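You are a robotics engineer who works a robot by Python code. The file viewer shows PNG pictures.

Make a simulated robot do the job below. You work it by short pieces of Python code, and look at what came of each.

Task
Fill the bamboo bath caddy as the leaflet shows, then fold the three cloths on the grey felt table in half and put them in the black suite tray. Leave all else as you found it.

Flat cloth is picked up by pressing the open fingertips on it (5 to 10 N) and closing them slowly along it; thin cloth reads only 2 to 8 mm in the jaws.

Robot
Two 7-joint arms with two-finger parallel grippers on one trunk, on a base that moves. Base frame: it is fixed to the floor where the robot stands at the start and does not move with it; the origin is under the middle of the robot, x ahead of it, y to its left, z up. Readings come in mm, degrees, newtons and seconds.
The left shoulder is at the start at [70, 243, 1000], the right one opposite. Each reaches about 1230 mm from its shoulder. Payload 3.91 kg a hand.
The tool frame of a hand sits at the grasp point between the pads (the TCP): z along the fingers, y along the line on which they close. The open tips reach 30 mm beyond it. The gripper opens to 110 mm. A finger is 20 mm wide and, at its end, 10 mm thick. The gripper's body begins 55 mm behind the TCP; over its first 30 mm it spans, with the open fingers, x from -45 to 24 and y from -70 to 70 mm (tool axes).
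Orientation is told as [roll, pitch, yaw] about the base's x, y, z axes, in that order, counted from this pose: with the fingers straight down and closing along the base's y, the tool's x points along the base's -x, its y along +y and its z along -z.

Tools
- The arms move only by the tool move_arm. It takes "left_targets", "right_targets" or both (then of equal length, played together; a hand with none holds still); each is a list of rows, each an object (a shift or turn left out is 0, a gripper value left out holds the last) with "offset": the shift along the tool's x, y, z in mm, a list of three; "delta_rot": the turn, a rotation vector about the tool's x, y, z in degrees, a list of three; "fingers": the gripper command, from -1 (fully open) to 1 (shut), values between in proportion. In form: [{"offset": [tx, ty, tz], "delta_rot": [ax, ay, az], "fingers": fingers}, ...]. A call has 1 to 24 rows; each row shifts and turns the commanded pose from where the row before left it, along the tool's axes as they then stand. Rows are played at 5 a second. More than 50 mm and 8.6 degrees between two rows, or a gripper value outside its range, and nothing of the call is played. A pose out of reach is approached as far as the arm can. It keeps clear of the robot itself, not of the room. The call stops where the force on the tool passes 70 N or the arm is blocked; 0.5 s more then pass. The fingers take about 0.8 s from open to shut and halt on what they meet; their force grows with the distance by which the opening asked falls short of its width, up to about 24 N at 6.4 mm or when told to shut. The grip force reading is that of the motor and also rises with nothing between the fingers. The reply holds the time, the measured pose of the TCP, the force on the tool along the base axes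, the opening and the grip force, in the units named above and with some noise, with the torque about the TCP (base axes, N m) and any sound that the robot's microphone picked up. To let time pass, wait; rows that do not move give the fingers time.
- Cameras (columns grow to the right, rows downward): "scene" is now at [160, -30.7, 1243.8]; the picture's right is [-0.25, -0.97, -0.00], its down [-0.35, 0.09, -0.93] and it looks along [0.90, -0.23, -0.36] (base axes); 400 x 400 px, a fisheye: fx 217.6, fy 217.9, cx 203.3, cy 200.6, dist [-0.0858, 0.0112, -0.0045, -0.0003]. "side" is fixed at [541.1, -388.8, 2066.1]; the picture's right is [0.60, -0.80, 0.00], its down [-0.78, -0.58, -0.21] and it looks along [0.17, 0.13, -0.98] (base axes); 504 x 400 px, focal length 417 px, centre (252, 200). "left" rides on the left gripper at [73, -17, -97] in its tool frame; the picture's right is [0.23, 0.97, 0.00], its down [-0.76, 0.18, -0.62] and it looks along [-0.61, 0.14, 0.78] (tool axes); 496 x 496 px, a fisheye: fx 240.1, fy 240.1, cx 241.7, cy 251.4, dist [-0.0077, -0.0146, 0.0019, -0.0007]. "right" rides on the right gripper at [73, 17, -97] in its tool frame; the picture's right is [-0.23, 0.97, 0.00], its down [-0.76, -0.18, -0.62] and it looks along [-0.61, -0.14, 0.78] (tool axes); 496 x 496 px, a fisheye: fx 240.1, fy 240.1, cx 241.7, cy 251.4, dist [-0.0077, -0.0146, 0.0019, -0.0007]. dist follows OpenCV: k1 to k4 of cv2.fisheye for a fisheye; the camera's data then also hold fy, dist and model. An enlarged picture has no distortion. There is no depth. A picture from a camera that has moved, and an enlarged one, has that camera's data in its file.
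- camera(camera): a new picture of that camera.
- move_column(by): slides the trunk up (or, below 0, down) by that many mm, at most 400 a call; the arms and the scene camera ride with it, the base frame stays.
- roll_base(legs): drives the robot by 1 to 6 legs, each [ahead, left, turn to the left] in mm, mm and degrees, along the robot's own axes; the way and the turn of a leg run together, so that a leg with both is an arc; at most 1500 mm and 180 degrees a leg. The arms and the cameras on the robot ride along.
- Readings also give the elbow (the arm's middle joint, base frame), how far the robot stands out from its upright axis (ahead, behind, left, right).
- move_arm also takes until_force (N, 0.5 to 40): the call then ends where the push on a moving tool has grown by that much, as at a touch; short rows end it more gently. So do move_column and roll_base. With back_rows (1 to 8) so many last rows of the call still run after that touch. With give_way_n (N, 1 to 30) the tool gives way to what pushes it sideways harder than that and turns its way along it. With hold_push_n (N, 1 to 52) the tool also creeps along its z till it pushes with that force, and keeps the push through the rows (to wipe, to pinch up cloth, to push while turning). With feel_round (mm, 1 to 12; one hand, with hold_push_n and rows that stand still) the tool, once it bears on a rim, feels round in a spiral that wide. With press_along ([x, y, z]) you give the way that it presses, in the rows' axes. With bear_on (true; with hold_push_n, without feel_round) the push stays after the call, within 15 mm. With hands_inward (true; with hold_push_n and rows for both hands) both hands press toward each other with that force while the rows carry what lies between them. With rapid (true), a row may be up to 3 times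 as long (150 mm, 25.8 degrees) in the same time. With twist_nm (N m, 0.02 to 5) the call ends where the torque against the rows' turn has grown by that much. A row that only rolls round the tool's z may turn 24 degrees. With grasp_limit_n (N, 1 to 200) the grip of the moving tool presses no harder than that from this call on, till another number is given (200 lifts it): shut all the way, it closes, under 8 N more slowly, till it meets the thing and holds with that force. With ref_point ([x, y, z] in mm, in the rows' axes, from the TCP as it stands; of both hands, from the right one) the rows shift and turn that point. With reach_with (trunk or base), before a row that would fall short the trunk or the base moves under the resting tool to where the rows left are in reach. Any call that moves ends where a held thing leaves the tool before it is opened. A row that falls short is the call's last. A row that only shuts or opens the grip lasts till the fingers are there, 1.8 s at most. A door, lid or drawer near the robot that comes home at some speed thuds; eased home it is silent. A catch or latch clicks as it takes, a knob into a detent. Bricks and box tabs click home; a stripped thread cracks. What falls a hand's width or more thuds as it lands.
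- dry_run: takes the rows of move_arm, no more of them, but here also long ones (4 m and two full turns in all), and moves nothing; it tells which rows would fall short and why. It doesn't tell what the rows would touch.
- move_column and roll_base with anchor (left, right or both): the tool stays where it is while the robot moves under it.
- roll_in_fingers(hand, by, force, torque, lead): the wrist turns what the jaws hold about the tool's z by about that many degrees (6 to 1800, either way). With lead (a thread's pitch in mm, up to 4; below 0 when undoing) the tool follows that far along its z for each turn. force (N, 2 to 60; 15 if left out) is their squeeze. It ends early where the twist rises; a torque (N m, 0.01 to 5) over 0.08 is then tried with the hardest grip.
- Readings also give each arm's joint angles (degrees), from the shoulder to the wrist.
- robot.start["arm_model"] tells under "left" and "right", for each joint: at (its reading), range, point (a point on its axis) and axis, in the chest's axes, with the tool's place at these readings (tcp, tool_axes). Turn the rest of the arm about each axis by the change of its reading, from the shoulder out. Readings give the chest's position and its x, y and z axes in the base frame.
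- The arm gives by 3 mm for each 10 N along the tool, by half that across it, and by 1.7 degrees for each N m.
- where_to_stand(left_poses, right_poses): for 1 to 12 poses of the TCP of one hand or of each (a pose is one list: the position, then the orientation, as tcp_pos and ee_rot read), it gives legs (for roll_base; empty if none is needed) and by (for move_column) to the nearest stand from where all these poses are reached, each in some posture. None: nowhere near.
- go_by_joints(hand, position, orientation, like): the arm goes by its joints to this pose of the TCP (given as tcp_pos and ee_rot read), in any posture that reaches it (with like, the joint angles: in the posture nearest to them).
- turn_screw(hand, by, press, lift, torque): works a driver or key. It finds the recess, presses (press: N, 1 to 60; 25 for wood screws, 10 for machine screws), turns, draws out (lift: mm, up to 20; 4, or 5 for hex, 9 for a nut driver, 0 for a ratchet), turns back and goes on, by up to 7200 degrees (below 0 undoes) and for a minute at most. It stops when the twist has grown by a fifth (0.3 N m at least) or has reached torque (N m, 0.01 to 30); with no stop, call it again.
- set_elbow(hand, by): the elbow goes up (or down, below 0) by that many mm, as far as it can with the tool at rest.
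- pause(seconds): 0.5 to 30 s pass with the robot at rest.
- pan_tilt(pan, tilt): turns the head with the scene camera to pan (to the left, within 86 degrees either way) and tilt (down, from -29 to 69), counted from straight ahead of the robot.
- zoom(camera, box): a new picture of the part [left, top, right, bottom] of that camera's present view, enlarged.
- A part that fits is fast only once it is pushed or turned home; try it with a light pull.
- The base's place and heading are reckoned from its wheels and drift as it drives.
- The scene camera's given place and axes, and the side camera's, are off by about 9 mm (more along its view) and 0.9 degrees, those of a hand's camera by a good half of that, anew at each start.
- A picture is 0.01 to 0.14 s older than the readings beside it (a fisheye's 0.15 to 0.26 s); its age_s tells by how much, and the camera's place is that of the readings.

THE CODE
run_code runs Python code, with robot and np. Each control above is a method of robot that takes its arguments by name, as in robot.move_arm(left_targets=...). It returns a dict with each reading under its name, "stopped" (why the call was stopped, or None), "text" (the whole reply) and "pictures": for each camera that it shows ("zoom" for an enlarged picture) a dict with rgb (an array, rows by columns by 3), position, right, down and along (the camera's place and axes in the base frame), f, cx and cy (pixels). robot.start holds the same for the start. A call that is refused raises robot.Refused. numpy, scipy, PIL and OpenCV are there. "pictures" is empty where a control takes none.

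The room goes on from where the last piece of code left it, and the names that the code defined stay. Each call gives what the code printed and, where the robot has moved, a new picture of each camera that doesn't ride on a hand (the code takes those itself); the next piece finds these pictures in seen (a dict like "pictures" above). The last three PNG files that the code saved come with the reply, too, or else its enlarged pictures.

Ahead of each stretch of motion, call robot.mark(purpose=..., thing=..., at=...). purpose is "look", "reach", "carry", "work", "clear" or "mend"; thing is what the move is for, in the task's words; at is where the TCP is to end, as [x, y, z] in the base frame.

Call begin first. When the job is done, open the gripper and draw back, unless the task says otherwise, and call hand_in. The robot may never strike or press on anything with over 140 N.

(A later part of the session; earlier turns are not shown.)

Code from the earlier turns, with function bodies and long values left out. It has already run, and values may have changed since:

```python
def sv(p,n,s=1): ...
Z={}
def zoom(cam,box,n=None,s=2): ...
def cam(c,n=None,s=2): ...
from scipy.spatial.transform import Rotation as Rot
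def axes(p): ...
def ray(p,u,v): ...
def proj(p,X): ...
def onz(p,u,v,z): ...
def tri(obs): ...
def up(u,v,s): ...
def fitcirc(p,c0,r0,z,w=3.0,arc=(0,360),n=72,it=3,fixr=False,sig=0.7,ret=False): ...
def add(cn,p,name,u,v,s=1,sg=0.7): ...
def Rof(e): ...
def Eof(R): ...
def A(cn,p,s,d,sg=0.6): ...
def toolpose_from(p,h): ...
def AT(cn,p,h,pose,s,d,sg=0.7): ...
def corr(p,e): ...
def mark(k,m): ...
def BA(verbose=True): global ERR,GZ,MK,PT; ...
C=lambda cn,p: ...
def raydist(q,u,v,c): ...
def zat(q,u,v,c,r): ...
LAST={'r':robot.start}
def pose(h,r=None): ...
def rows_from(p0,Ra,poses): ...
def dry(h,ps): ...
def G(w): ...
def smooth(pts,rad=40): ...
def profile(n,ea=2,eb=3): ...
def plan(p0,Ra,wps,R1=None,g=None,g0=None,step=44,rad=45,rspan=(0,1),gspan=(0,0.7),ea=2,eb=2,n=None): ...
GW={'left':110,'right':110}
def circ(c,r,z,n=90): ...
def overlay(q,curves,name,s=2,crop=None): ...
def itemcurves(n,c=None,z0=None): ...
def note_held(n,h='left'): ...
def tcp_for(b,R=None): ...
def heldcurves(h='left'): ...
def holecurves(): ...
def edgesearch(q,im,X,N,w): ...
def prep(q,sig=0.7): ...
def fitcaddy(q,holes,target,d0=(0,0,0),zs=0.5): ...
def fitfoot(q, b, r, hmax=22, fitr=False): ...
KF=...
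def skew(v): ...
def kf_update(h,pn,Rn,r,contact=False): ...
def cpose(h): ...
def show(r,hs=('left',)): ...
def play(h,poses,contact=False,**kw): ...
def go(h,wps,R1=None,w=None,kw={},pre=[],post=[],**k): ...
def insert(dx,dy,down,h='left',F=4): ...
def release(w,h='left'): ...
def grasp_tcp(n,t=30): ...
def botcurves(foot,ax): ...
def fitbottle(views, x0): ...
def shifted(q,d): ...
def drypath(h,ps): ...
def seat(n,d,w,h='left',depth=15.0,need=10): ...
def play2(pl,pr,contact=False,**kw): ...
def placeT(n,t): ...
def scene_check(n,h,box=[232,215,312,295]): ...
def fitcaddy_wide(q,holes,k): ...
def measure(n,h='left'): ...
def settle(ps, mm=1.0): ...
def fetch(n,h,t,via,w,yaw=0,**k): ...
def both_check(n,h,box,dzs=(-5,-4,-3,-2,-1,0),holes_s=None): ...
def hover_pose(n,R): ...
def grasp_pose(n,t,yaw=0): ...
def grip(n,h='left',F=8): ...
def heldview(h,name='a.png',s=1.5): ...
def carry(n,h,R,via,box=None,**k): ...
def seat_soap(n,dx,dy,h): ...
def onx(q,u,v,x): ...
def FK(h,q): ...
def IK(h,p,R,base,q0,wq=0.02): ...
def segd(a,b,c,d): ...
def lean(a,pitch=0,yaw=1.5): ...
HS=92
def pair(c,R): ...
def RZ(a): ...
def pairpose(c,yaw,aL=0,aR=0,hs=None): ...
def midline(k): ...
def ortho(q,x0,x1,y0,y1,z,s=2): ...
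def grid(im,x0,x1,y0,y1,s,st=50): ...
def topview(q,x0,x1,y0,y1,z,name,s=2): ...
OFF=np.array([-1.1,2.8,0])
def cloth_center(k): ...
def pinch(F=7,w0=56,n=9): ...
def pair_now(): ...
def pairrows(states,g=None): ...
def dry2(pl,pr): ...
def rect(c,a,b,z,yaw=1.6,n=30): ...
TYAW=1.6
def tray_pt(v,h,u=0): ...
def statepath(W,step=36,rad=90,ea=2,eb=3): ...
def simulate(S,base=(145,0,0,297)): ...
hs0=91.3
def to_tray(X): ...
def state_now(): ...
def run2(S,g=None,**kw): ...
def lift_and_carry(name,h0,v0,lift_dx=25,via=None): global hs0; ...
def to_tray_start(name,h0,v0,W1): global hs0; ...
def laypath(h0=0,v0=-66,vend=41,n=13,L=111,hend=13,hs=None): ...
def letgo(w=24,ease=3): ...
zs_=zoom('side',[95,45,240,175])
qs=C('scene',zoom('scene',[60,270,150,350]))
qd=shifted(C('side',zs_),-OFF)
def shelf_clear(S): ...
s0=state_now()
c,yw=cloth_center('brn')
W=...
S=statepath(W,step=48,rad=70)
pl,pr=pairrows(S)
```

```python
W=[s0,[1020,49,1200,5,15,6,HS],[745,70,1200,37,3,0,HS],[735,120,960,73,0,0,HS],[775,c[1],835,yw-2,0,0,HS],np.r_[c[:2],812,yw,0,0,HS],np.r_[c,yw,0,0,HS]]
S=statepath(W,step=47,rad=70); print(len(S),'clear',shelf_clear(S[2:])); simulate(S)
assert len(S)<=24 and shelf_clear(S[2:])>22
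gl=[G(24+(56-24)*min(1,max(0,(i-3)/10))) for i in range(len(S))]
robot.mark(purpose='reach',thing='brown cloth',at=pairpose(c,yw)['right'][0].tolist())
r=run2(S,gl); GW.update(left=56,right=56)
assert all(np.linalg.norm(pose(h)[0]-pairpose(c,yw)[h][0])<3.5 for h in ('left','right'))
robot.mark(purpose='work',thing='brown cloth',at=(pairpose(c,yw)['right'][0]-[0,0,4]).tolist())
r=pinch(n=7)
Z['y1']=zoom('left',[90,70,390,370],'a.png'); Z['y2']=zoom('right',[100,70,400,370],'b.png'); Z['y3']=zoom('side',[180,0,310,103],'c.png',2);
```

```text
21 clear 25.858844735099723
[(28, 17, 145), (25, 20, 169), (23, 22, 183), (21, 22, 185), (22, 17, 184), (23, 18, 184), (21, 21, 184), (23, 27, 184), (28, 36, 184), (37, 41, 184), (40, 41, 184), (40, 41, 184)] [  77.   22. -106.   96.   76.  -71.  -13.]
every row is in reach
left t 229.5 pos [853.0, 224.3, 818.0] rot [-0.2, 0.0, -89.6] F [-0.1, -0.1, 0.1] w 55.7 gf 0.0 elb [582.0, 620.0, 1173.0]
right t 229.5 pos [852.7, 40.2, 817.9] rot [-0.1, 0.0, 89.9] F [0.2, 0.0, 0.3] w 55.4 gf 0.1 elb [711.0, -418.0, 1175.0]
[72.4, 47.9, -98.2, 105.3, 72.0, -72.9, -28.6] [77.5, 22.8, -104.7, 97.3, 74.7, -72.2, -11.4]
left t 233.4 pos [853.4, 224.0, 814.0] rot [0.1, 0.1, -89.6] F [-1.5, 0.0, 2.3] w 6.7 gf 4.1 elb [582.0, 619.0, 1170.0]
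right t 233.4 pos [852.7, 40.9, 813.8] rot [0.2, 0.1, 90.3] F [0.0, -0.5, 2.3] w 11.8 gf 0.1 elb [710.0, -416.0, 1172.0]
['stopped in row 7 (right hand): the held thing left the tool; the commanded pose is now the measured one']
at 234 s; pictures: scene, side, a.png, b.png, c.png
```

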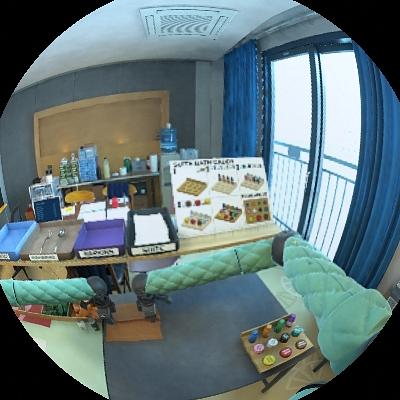

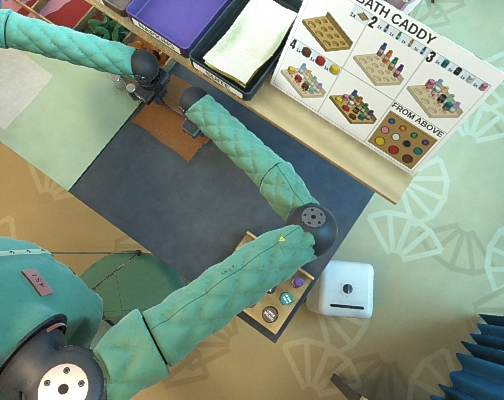

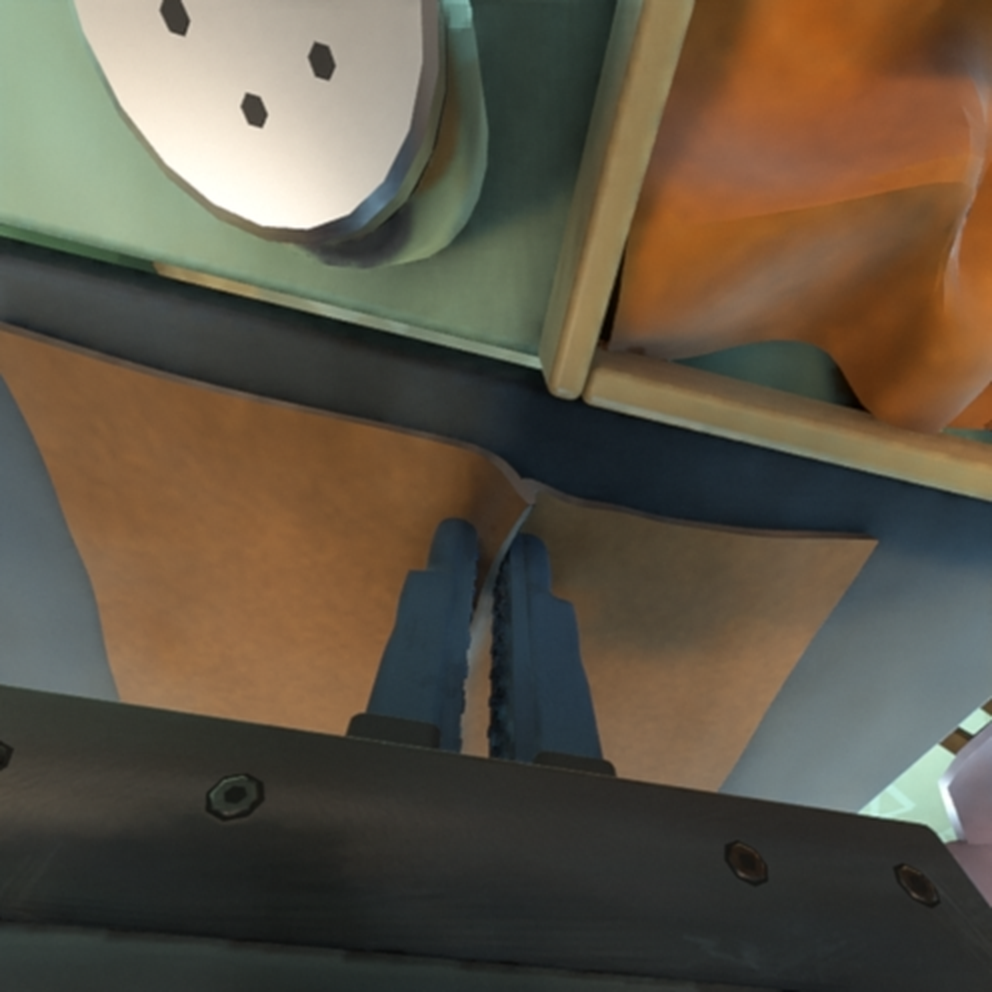

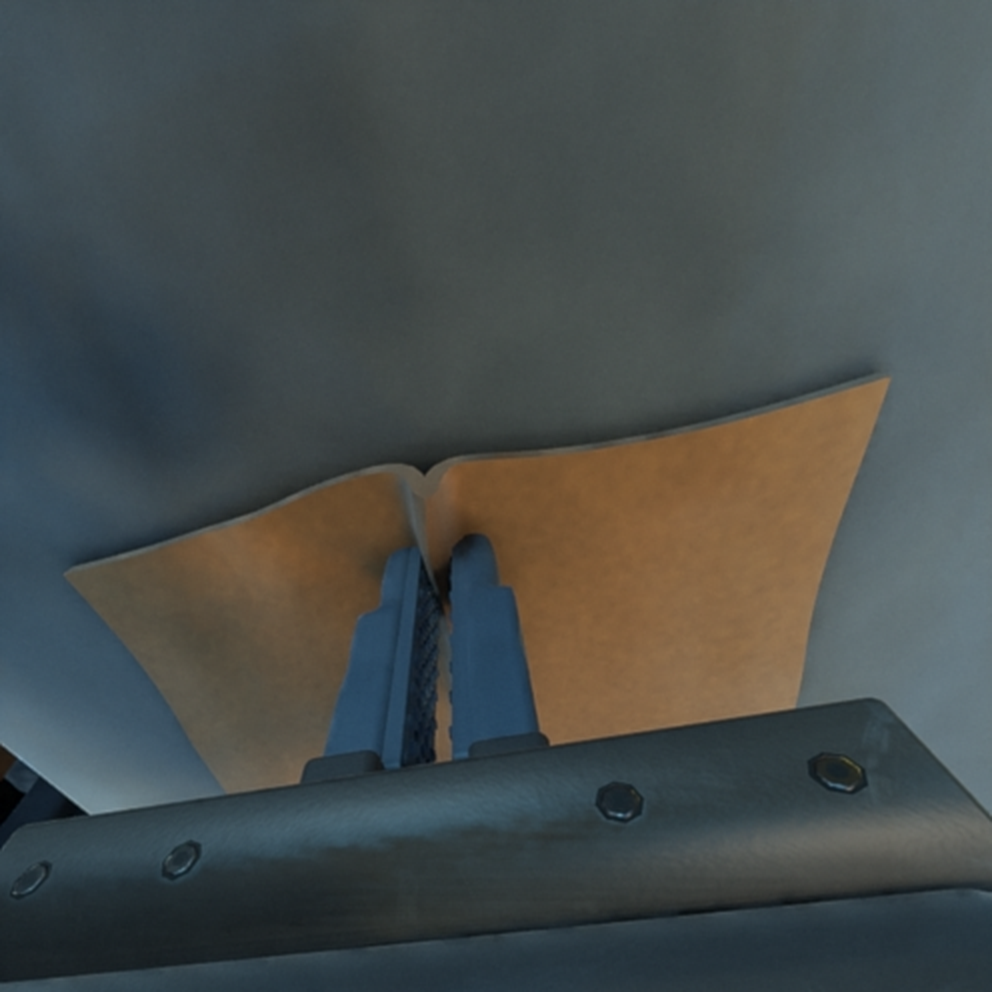

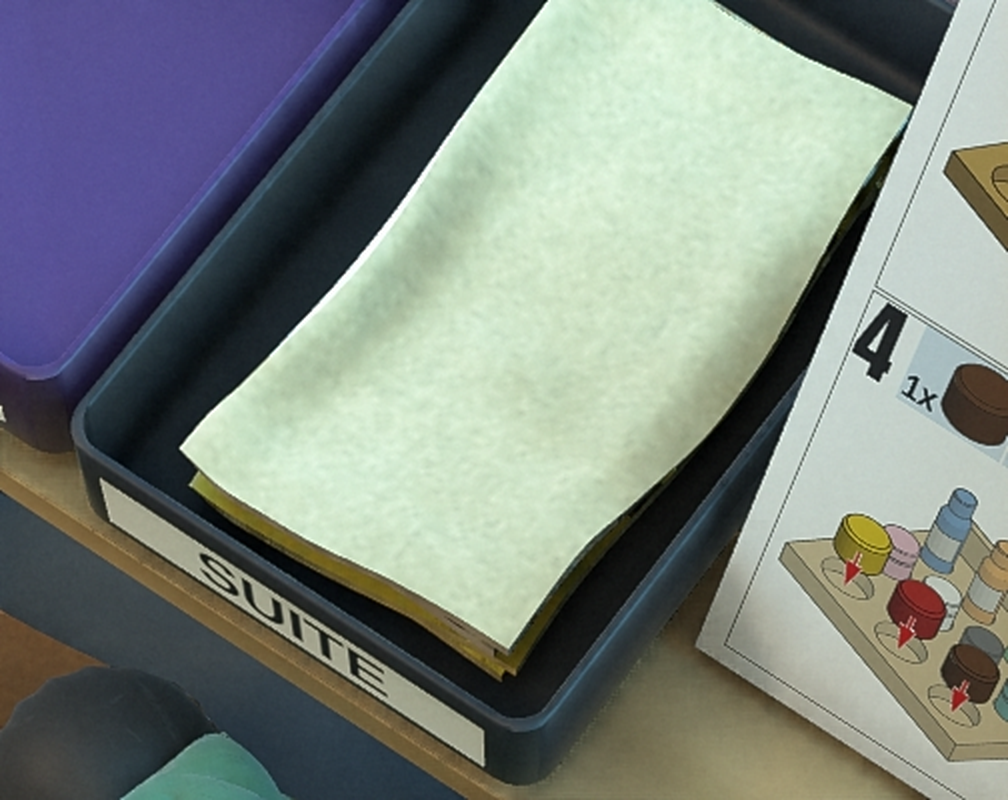

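```python
r=robot.move_arm(left_targets=[{'fingers':1.0}]*2,right_targets=[{'fingers':1.0}]*2,hold_push_n=5); LAST['r']=r; show(r,('left','right'))
for h in ('left','right'):
    k=KF[h]; k['p']=pose(h)[0]; k['R']=Rot.from_matrix([k['R'],pose(h)[1]]).mean().as_matrix(); k['P']=np.diag([1.4,1.4,1.4,.004,.004,.004])**2
Z['y1']=zoom('left',[90,70,390,370],'a.png'); Z['y2']=zoom('right',[100,70,400,370],'b.png')
qd=shifted(C('side',Z['y3']),-OFF)
print('beige',[to_tray(onz(qd,*up(u,v,2),1122)).round(0) for u,v in [(180,447),(510,650),(745,390),(360,255),(912,105)]])
```

```text
left t 234.9 pos [853.0, 224.2, 813.5] rot [0.1, -0.1, -89.6] F [-0.3, 0.1, 5.5] w 4.8 gf 23.8 elb [581.0, 619.0, 1169.0]
right t 234.9 pos [852.7, 40.8, 813.0] rot [0.2, -0.2, 90.2] F [0.5, -0.8, 4.9] w 4.5 gf 23.6 elb [710.0, -417.0, 1170.0]
beige [array([-118.,   69.,   20.]), array([-114.,  -60.,   20.]), array([  6., -69.,  20.]), array([-27.,  62.,  20.]), array([124., -54.,  20.])]
at 235 s; pictures: scene, side, a.png, b.png
```

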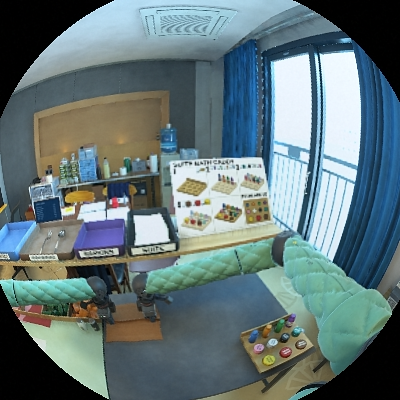

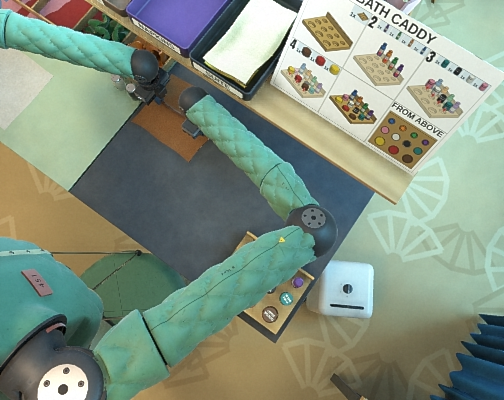

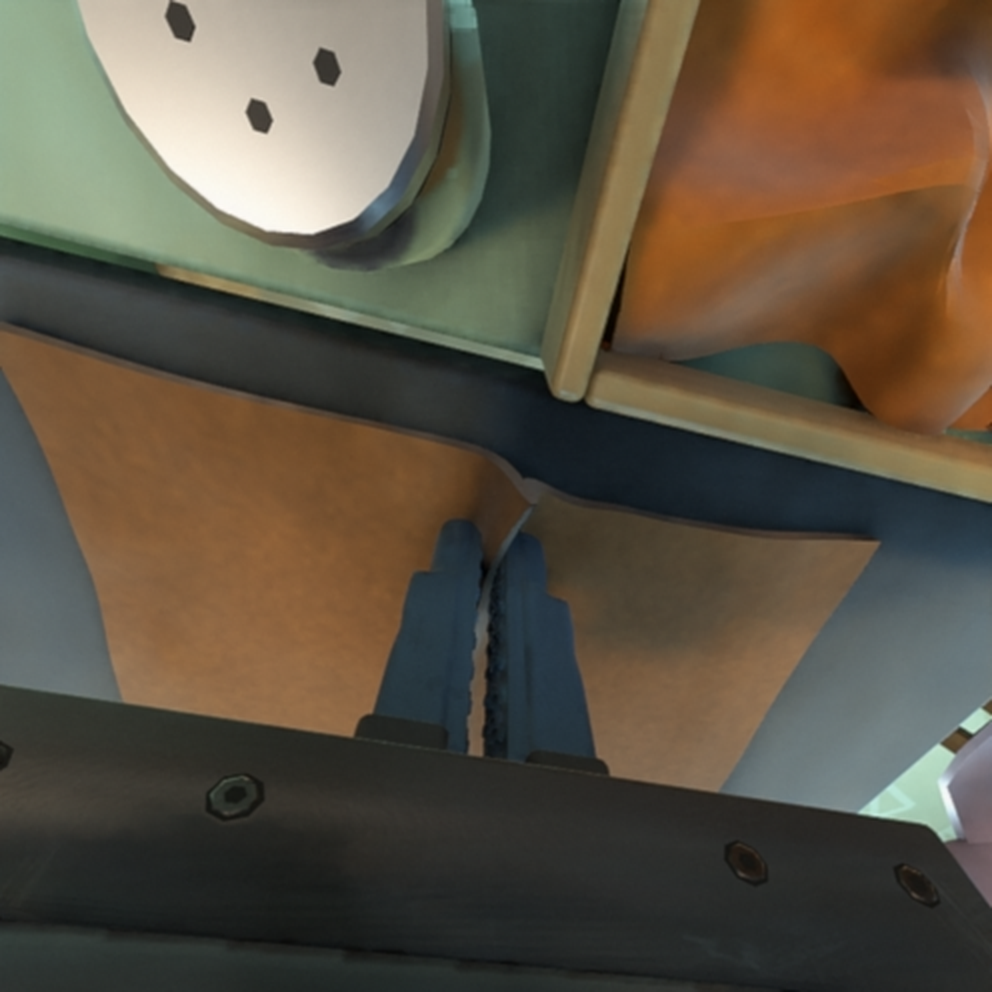

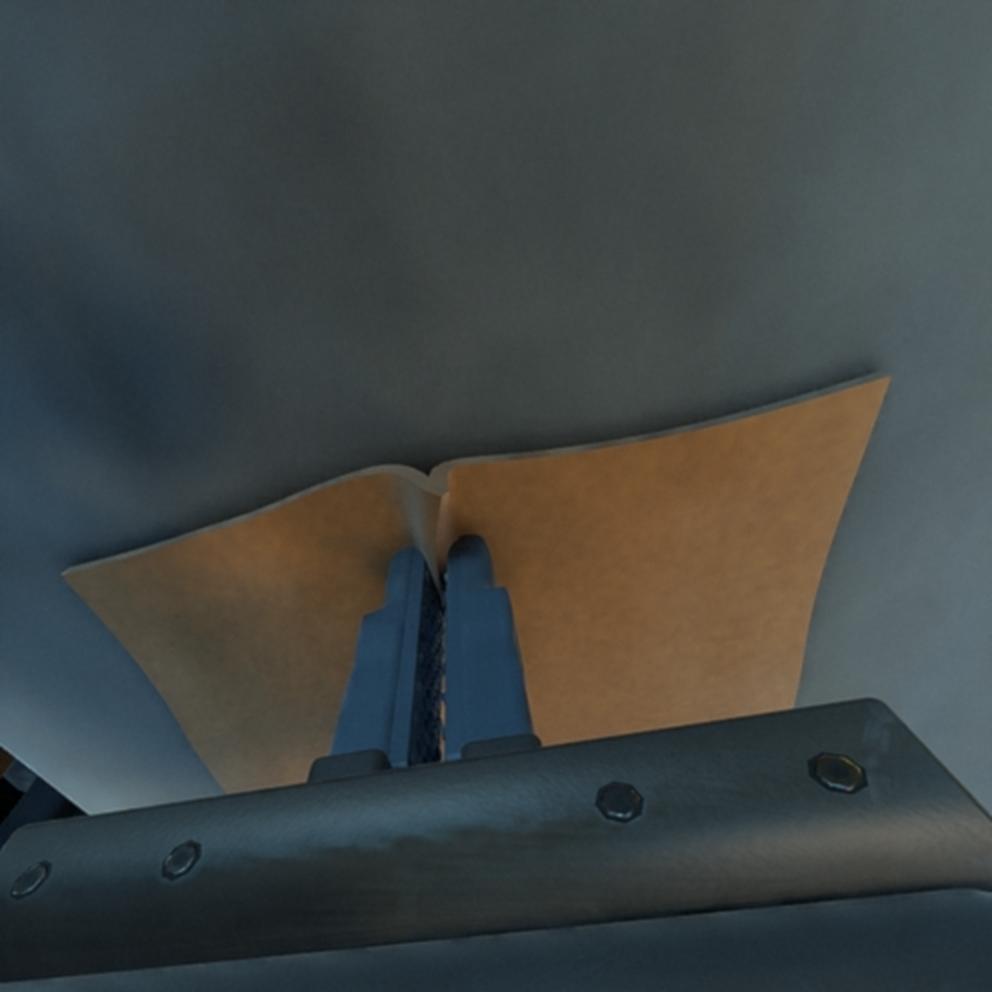

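```python
s0=state_now(); print(np.round(s0,1))
```

```text
[852.8 132.5 783.3  89.9   0.1  -0.1  91.7]
at 235 s; pictures: none, as the robot has not moved
```

```python
hs1=s0[6]-0.8
W=[s0,[848,132.5,795,90,0,0,hs1],[822,132.5,822,90,0,0,hs1],[790,132.5,865,90,0,0,hs1],[765,132.5,920,90,0,0,hs1]]
S=statepath(W,step=24,rad=30)
print(len(S),shelf_clear([s0]),shelf_clear(S)); print(np.round(S,1))
assert shelf_clear(S)>20
robot.mark(purpose='work',thing='brown cloth',at=pairpose(S[-1][:3],*S[-1][3:])['right'][0].tolist())
r=run2(S)
print(r['text'])
import time; time.sleep(0.3)
zoom('left',[60,60,440,440],'zl',2); zoom('right',[60,60,440,440],'zr',2)
```

```text
10 41.77376390267429 33.31402560846476
[[850.2 132.5 789.1  90.    0.   -0.   91.1]
 [841.8 132.5 800.9  90.    0.    0.   90.9]
 [826.7 132.5 817.6  90.    0.    0.   90.9]
 [812.4 132.5 835.   90.    0.    0.   90.9]
 [799.1 132.5 853.2  90.    0.    0.   90.9]
 [787.5 132.5 872.5  90.    0.    0.   90.9]
 [777.4 132.5 892.7  90.    0.    0.   90.9]
 [770.7 132.5 907.5  90.    0.    0.   90.9]
 [766.6 132.5 916.6  90.    0.    0.   90.9]
 [765.  132.5 920.   90.    0.    0.   90.9]]
every row is in reach
left t 237.3 pos [764.2, 223.6, 948.3] rot [0.2, 0.0, -89.8] F [-0.2, -0.1, -0.2] w 4.5 gf 23.8 elb [542.0, 668.0, 1226.0]
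right t 237.3 pos [765.3, 41.9, 948.5] rot [0.2, 0.2, 90.2] F [0.1, 0.2, 0.2] w 4.5 gf 24.2 elb [710.0, -449.0, 1239.0]
[78.5, 55.4, -94.8, 123.1, 75.9, -81.6, -20.8] [84.3, 26.4, -100.9, 113.9, 79.3, -80.0, -1.2]
time_s: 237.3
left_tcp_pos: [764.2, 223.6, 948.3]
left_ee_rot: [0.2, 0.0, -89.8]
left_ft_force: [-0.2, -0.1, -0.2]
left_moment: [-0.01, -0.03, 0.01]
left_width: 4.5
left_grasp_force: 23.8
left_joint angles: [78.5, 55.4, -94.8, 123.1, 75.9, -81.6, -20.8]
left_elbow: [542.0, 668.0, 1226.0]
right_tcp_pos: [765.3, 41.9, 948.5]
right_ee_rot: [0.2, 0.2, 90.2]
right_ft_force: [0.1, 0.2, 0.2]
right_moment: [0.01, 0.0, -0.02]
right_width: 4.5
right_grasp_force: 24.2
right_joint angles: [84.3, 26.4, -100.9, 113.9, 79.3, -80.0, -1.2]
right_elbow: [710.0, -449.0, 1239.0]
left joints allow a turn about the tool's z of: [150.0, -190.0]
right joints allow a turn about the tool's z of: [190.0, -170.0]
trunk travel left (down, up): [-741.0, 199.0]
robot x, y, heading: [142.7, -1.1, -0.0]
stands out: [690.0, 270.0, 750.0, 530.0]
chest position: [154.4, 3.4, 1295.2]
chest axes: [[1.0, 0.0005, -0.0095], [-0.0005, 1.0, -0.002], [0.0095, 0.002, 1.0]]
head pan, tilt: [-14.5, 20.9]
Traceback (most recent call last):
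  File "code85", line 10, in <module>
    zoom('left',[60,60,440,440],'zl',2); zoom('right',[60,60,440,440],'zr',2)
    ~~~~^^^^^^^^^^^^^^^^^^^^^^^^^^^^^^^
  File "code2", line 5, in zoom
    if n: sv(p,n,s)
          ~~^^^^^^^
  File "code1", line 11, in sv
    im.save(n)
    ~~~~~~~^^^
ValueError: unknown file extension:
at 238 s; pictures: scene, side, 355_zoom.png
```

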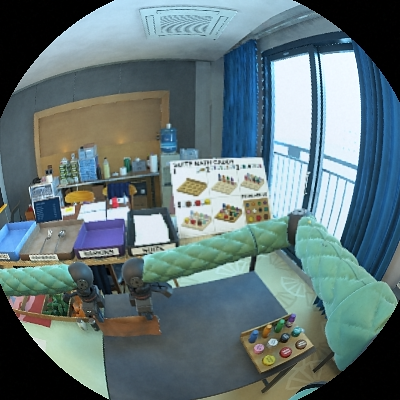

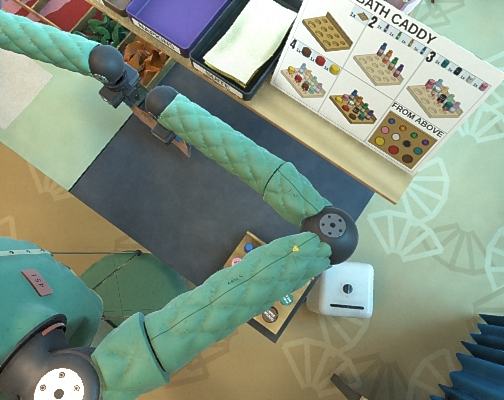

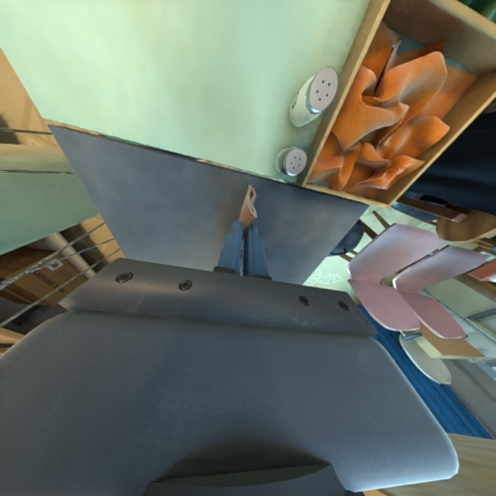

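```python
a=zoom('left',[190,150,310,270],'zl.png',1); b=zoom('right',[190,150,310,270],'zr.png',1); c=zoom('scene',[70,280,190,370],'zs.png',2)
```

```text
at 239 s; pictures: zl.png, zr.png, zs.png
```

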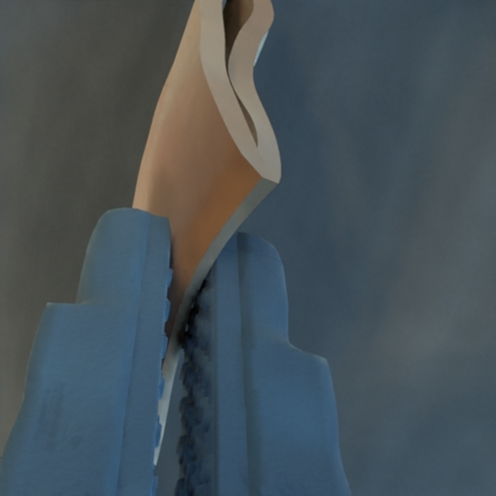

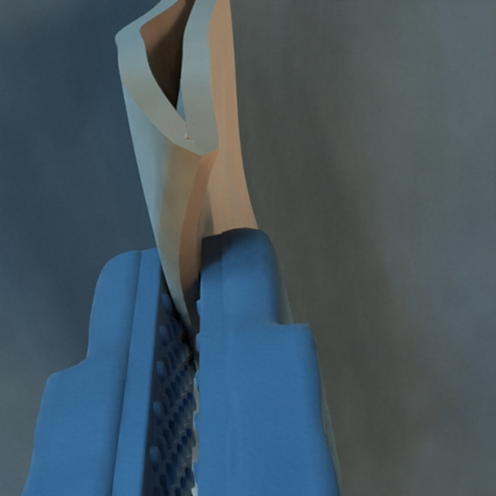

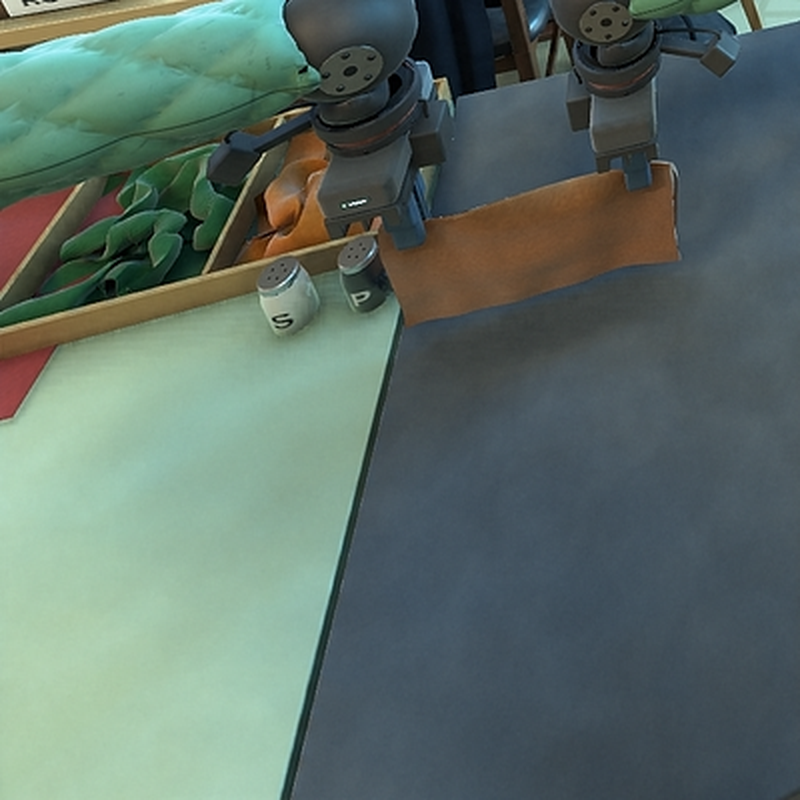

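```python
r=to_tray_start('brown cloth',20,-58,[[725,95,1070,62,3,0],[750,20,1305,22,14,0]])
time.sleep(0.3)
a=zoom('left',[90,70,390,370],'zl.png',1); b=zoom('right',[100,70,400,370],'zr.png',1); c=zoom('scene',[105,175,205,275],'zs.png',1)
```

```text
23 worst rim clearance 22.8354907129019
[(22, 30, 182), (20, 24, 181), (20, 19, 181), (21, 16, 182), (25, 16, 183), (24, 18, 186), (25, 19, 191), (27, 18, 197), (28, 17, 204), (29, 16, 206), (32, 17, 205), (34, 17, 204), (34, 17, 204)] [105.  30. -93.  91. 101. -98.  60.]
every row is in reach
left t 244.3 pos [1137.6, -50.3, 1268.3] rot [34.6, -0.1, -178.3] F [-0.7, 0.2, 0.1] w 4.5 gf 24.0 elb [741.0, 360.0, 1304.0]
right t 244.3 pos [956.6, -69.7, 1275.7] rot [-5.0, 0.1, 1.6] F [0.3, 0.0, 0.4] w 4.5 gf 23.6 elb [683.0, -480.0, 1417.0]
[89.7, 16.2, -71.1, 60.8, 104.0, -80.8, -133.8] [104.7, 30.0, -91.0, 92.7, 100.1, -99.8, 61.4]
at 245 s; pictures: scene, side, zl.png, zr.png, zs.png
```

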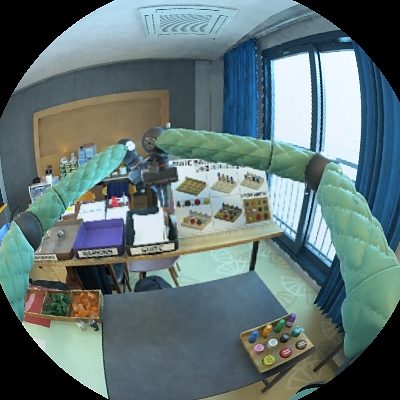

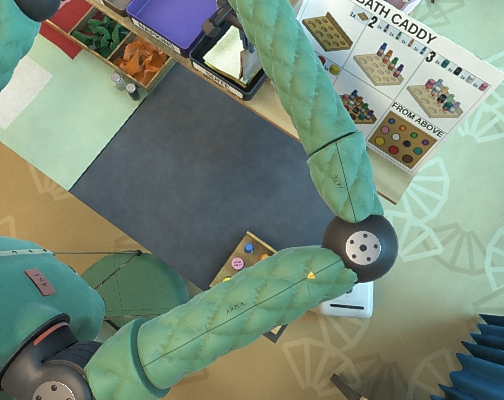

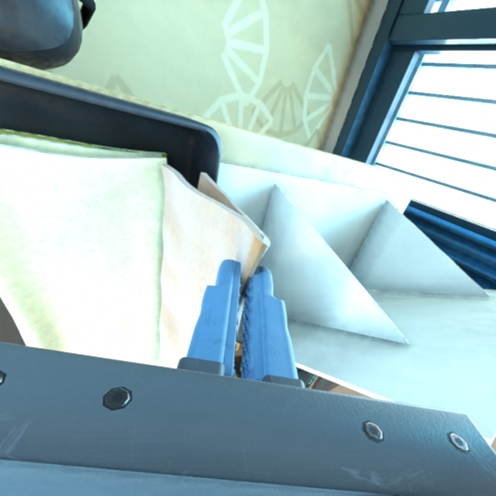

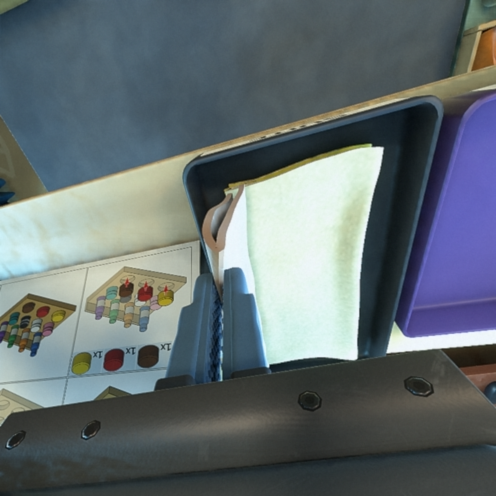

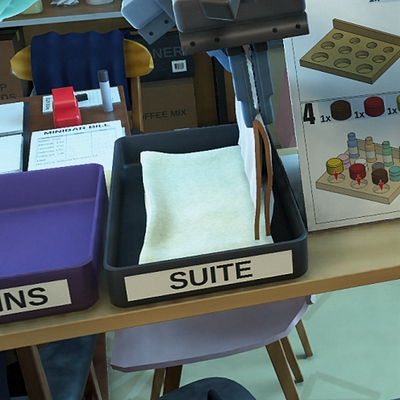

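```python
c=zoom('scene',[145,200,195,250],'zs.png',2); b=zoom('right',[200,160,300,260],'zr.png',1); a=zoom('left',[160,140,280,260],'zl.png',1)
```

```text
at 245 s; pictures: zs.png, zr.png, zl.png
```

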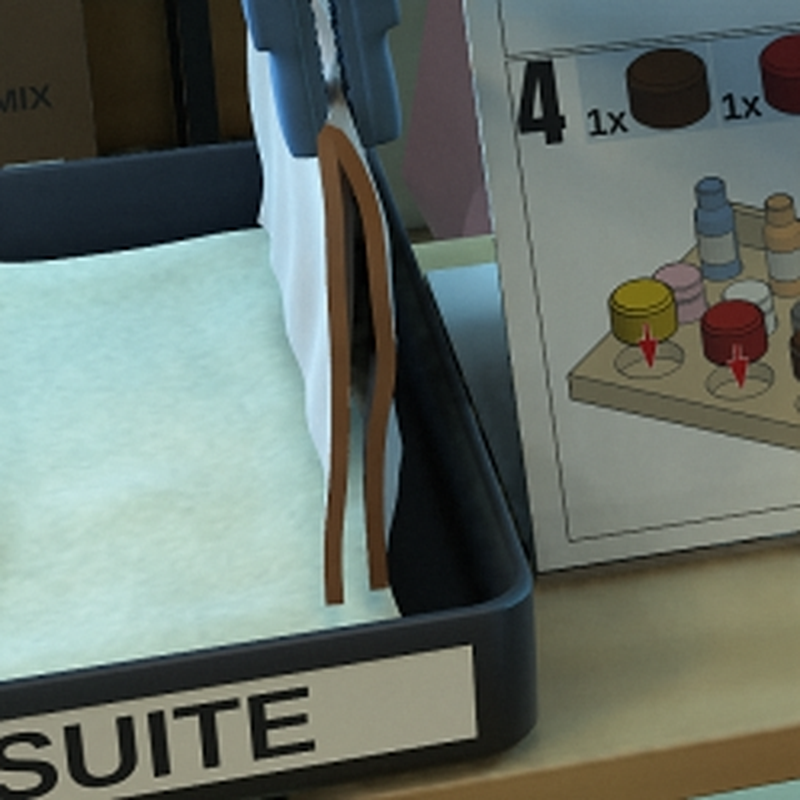

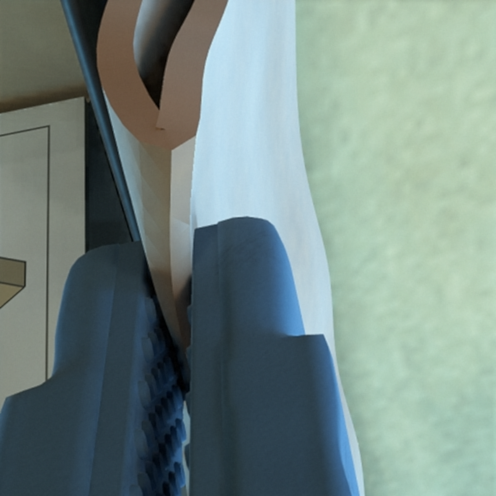

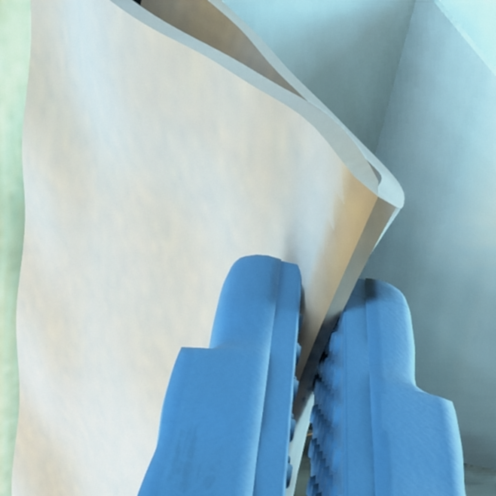

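```python
p=C('scene',c); print(c['rgb'].shape)
def onx(p,u,v,x):
    d=ray(p,u,v); return p['position']+d*(x-p['position'][0])/d[0]
for nm,(u,v) in dict(hemL=(333,603),hemR=(379,588),top=(335,128)).items():
    print(nm,np.round(to_tray(onx(p,u/2,v/2,926)),1))
for nm,(u,v) in dict(tipL=(305,155),tipR=(385,143)).items():
    print(nm,np.round(to_tray(onx(p,u/2,v/2,948)),1))
print(np.round(state_now(),1))
print(np.round([to_tray(s[:3]) for s in laypath(20,-58,47)],1))
```

```text
(400, 400, 3)
hemL [-121.3  -46.    34.9]
hemR [-121.6  -57.2   37.3]
top [-121.6  -54.6  159.6]
tipL [-99.4 -49.4 144. ]
tipR [-99.9 -68.2 144.9]
[1047.5  -69.9 1244.7    1.5   34.9    5.    90.7]
[[ -0.  -56.9 136.9]
 [ -0.1 -51.5 129.3]
 [ -0.3 -40.1 119.8]
 [ -0.4 -28.  111.1]
 [ -0.6 -16.1 102.2]
 [ -0.7  -4.7  92.8]
 [ -0.9   6.1  82.5]
 [ -1.   16.6  72. ]
 [ -1.2  26.4  60.9]
 [ -1.3  35.8  49.3]
 [ -1.4  42.2  40.7]
 [ -1.5  45.6  35.1]
 [ -1.5  47.   33. ]]
at 245 s; pictures: none, as the robot has not moved
```

```python
S=laypath(18,-59,47); simulate(S)
robot.mark(purpose='carry',thing='brown cloth',at=pairpose(S[-1][:3],*S[-1][3:])['right'][0].tolist())
r=run2(S)
time.sleep(0.3)
a=zoom('left',[90,70,390,370],'zl.png',1); b=zoom('right',[100,70,400,370],'zr.png',1); c=zoom('scene',[115,195,190,270],'zs.png',2)
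```

```text
[(34, 16, 202), (34, 17, 191), (32, 17, 177), (31, 17, 163), (30, 18, 149), (30, 18, 136), (30, 18, 131), (30, 18, 131)] [ 99.  18. -97.  87.  94. -97.  67.]
every row is in reach
left t 248.6 pos [1133.1, 48.4, 1162.0] rot [18.1, 0.1, -178.4] F [-0.7, -0.5, 0.8] w 4.5 gf 24.1 elb [726.0, 415.0, 1287.0]
right t 248.6 pos [953.0, 38.7, 1162.4] rot [-12.1, 0.2, 1.7] F [0.0, -0.3, 1.2] w 4.5 gf 23.9 elb [730.0, -378.0, 1385.0]
[87.9, 22.3, -79.2, 65.6, 96.4, -85.0, -135.5] [99.9, 18.5, -97.1, 89.2, 94.5, -97.3, 68.0]
at 249 s; pictures: scene, side, zl.png, zr.png, zs.png
```

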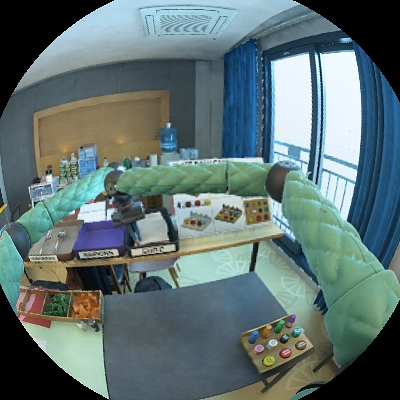

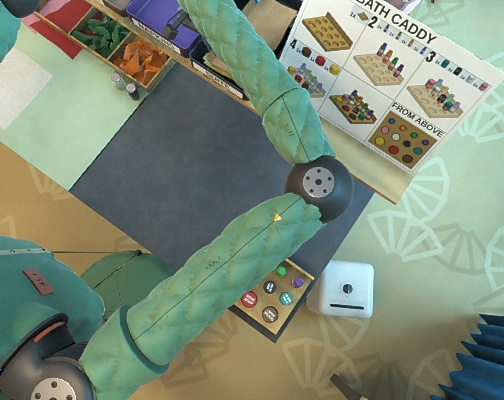

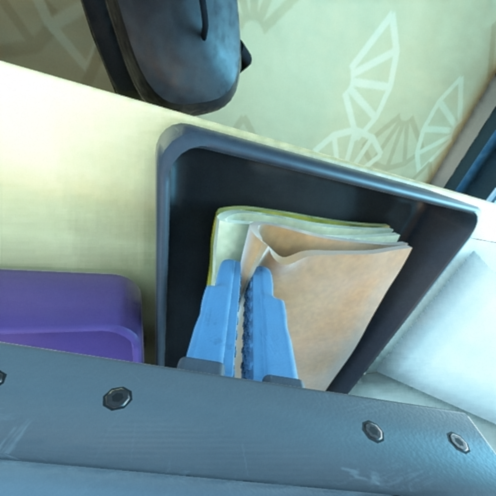

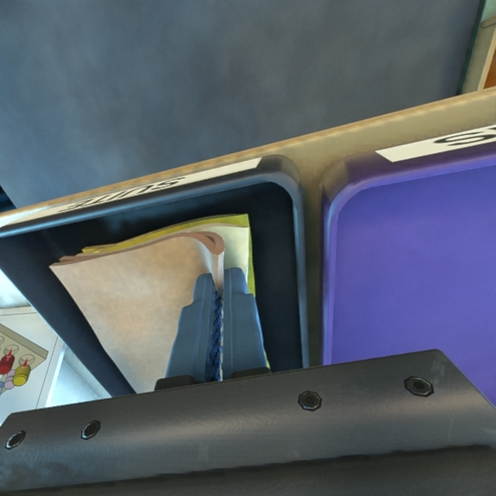

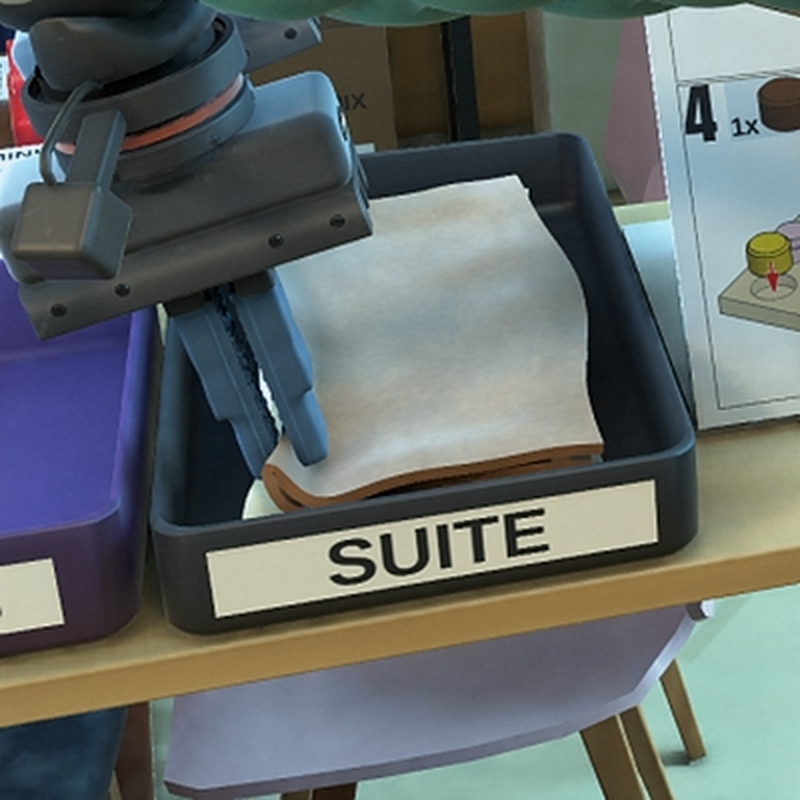

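```python
p,R=cpose('right')
robot.mark(purpose='clear',thing='brown cloth',at=(p-55*R[:,2]).tolist())
r=letgo()
time.sleep(0.3)
a=zoom('left',[90,70,390,370],'zl.png',1); b=zoom('right',[100,70,400,370],'zr.png',1); c=zoom('scene',[115,195,190,270],'zs.png',2)
print(np.round(state_now(),1))
```

```text
left t 251.4 pos [1132.6, 63.3, 1215.1] rot [18.2, 0.1, -178.5] F [-0.4, 0.0, 0.3] w 24.6 gf 0.0 elb [724.0, 421.0, 1314.0]
right t 251.4 pos [952.7, 50.4, 1216.9] rot [-12.2, 0.2, 1.7] F [0.1, -0.3, 0.4] w 24.3 gf 0.0 elb [727.0, -366.0, 1409.0]
[1042.8   49.6 1186.5    3.4   18.    12.    90.2]
at 251 s; pictures: scene, side, zl.png, zr.png, zs.png
```

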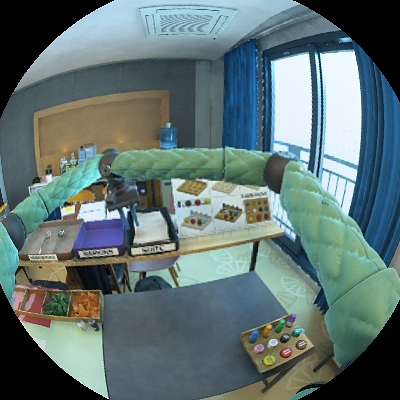

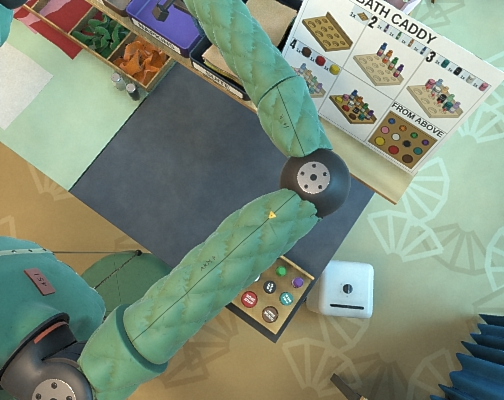

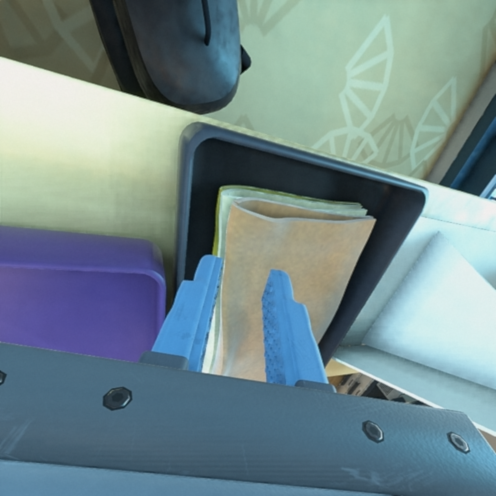

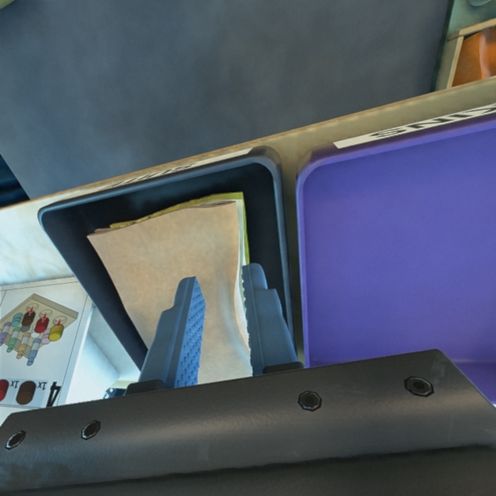

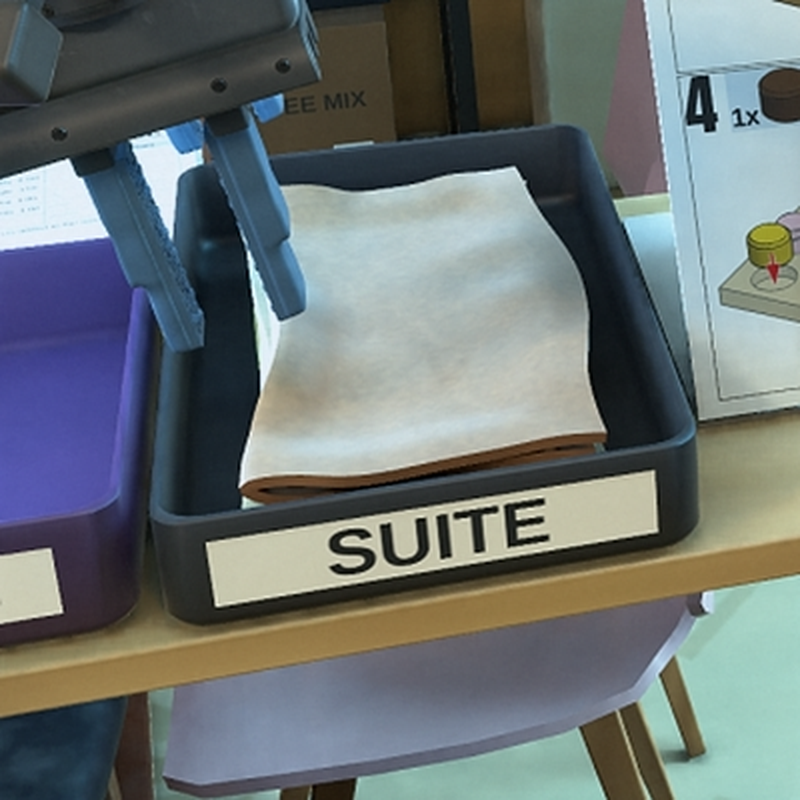

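```python
s0=state_now()
W=[s0,[990,62,1222,8,16,9,93],[850,80,1240,28,8,3,105],[730,90,1235,50,2,0,120]]
S=statepath(W,step=42,rad=80); print(len(S),shelf_clear(S)); simulate(S)
n=len(S); g=[G(min(110,24+86*(i+1)/(n-4))) for i in range(n)]
pl,pr=pairrows(S,g); assert n<=24 and dry2(pl,pr) and shelf_clear(S)>15
robot.mark(purpose='clear',thing='black suite tray',at=pairpose(S[-1][:3],*S[-1][3:])['right'][0].tolist())
r=run2(S,g); GW.update(left=110,right=110)
time.sleep(0.3)
a=zoom('side',[180,0,310,103],'zt.png',2); b=zoom('scene',[230,295,330,395],'zc.png',2); c=zoom('scene',[115,195,190,270],'zs.png',2)
```

```text
12 21.959991024648843
[(27, 15, 140), (26, 16, 165), (24, 18, 192), (22, 19, 211), (19, 20, 227), (17, 16, 238), (17, 16, 240)] [101.  33. -82. 128. 107. -95.  47.]
every row is in reach
every row is in reach
left t 254.4 pos [806.3, 181.5, 1264.8] rot [2.0, 0.0, -130.2] F [0.1, -0.1, 0.0] w 110.1 gf 0.0 elb [585.0, 631.0, 1362.0]
right t 254.4 pos [652.8, -2.3, 1264.2] rot [0.2, 0.0, 49.9] F [0.2, 0.2, 0.1] w 109.8 gf 0.1 elb [677.0, -500.0, 1402.0]
[99.3, 49.5, -81.8, 117.8, 101.1, -98.8, -60.6] [102.2, 32.4, -81.0, 129.1, 107.4, -95.2, 48.4]
at 254 s; pictures: scene, side, zt.png, zc.png, zs.png
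```

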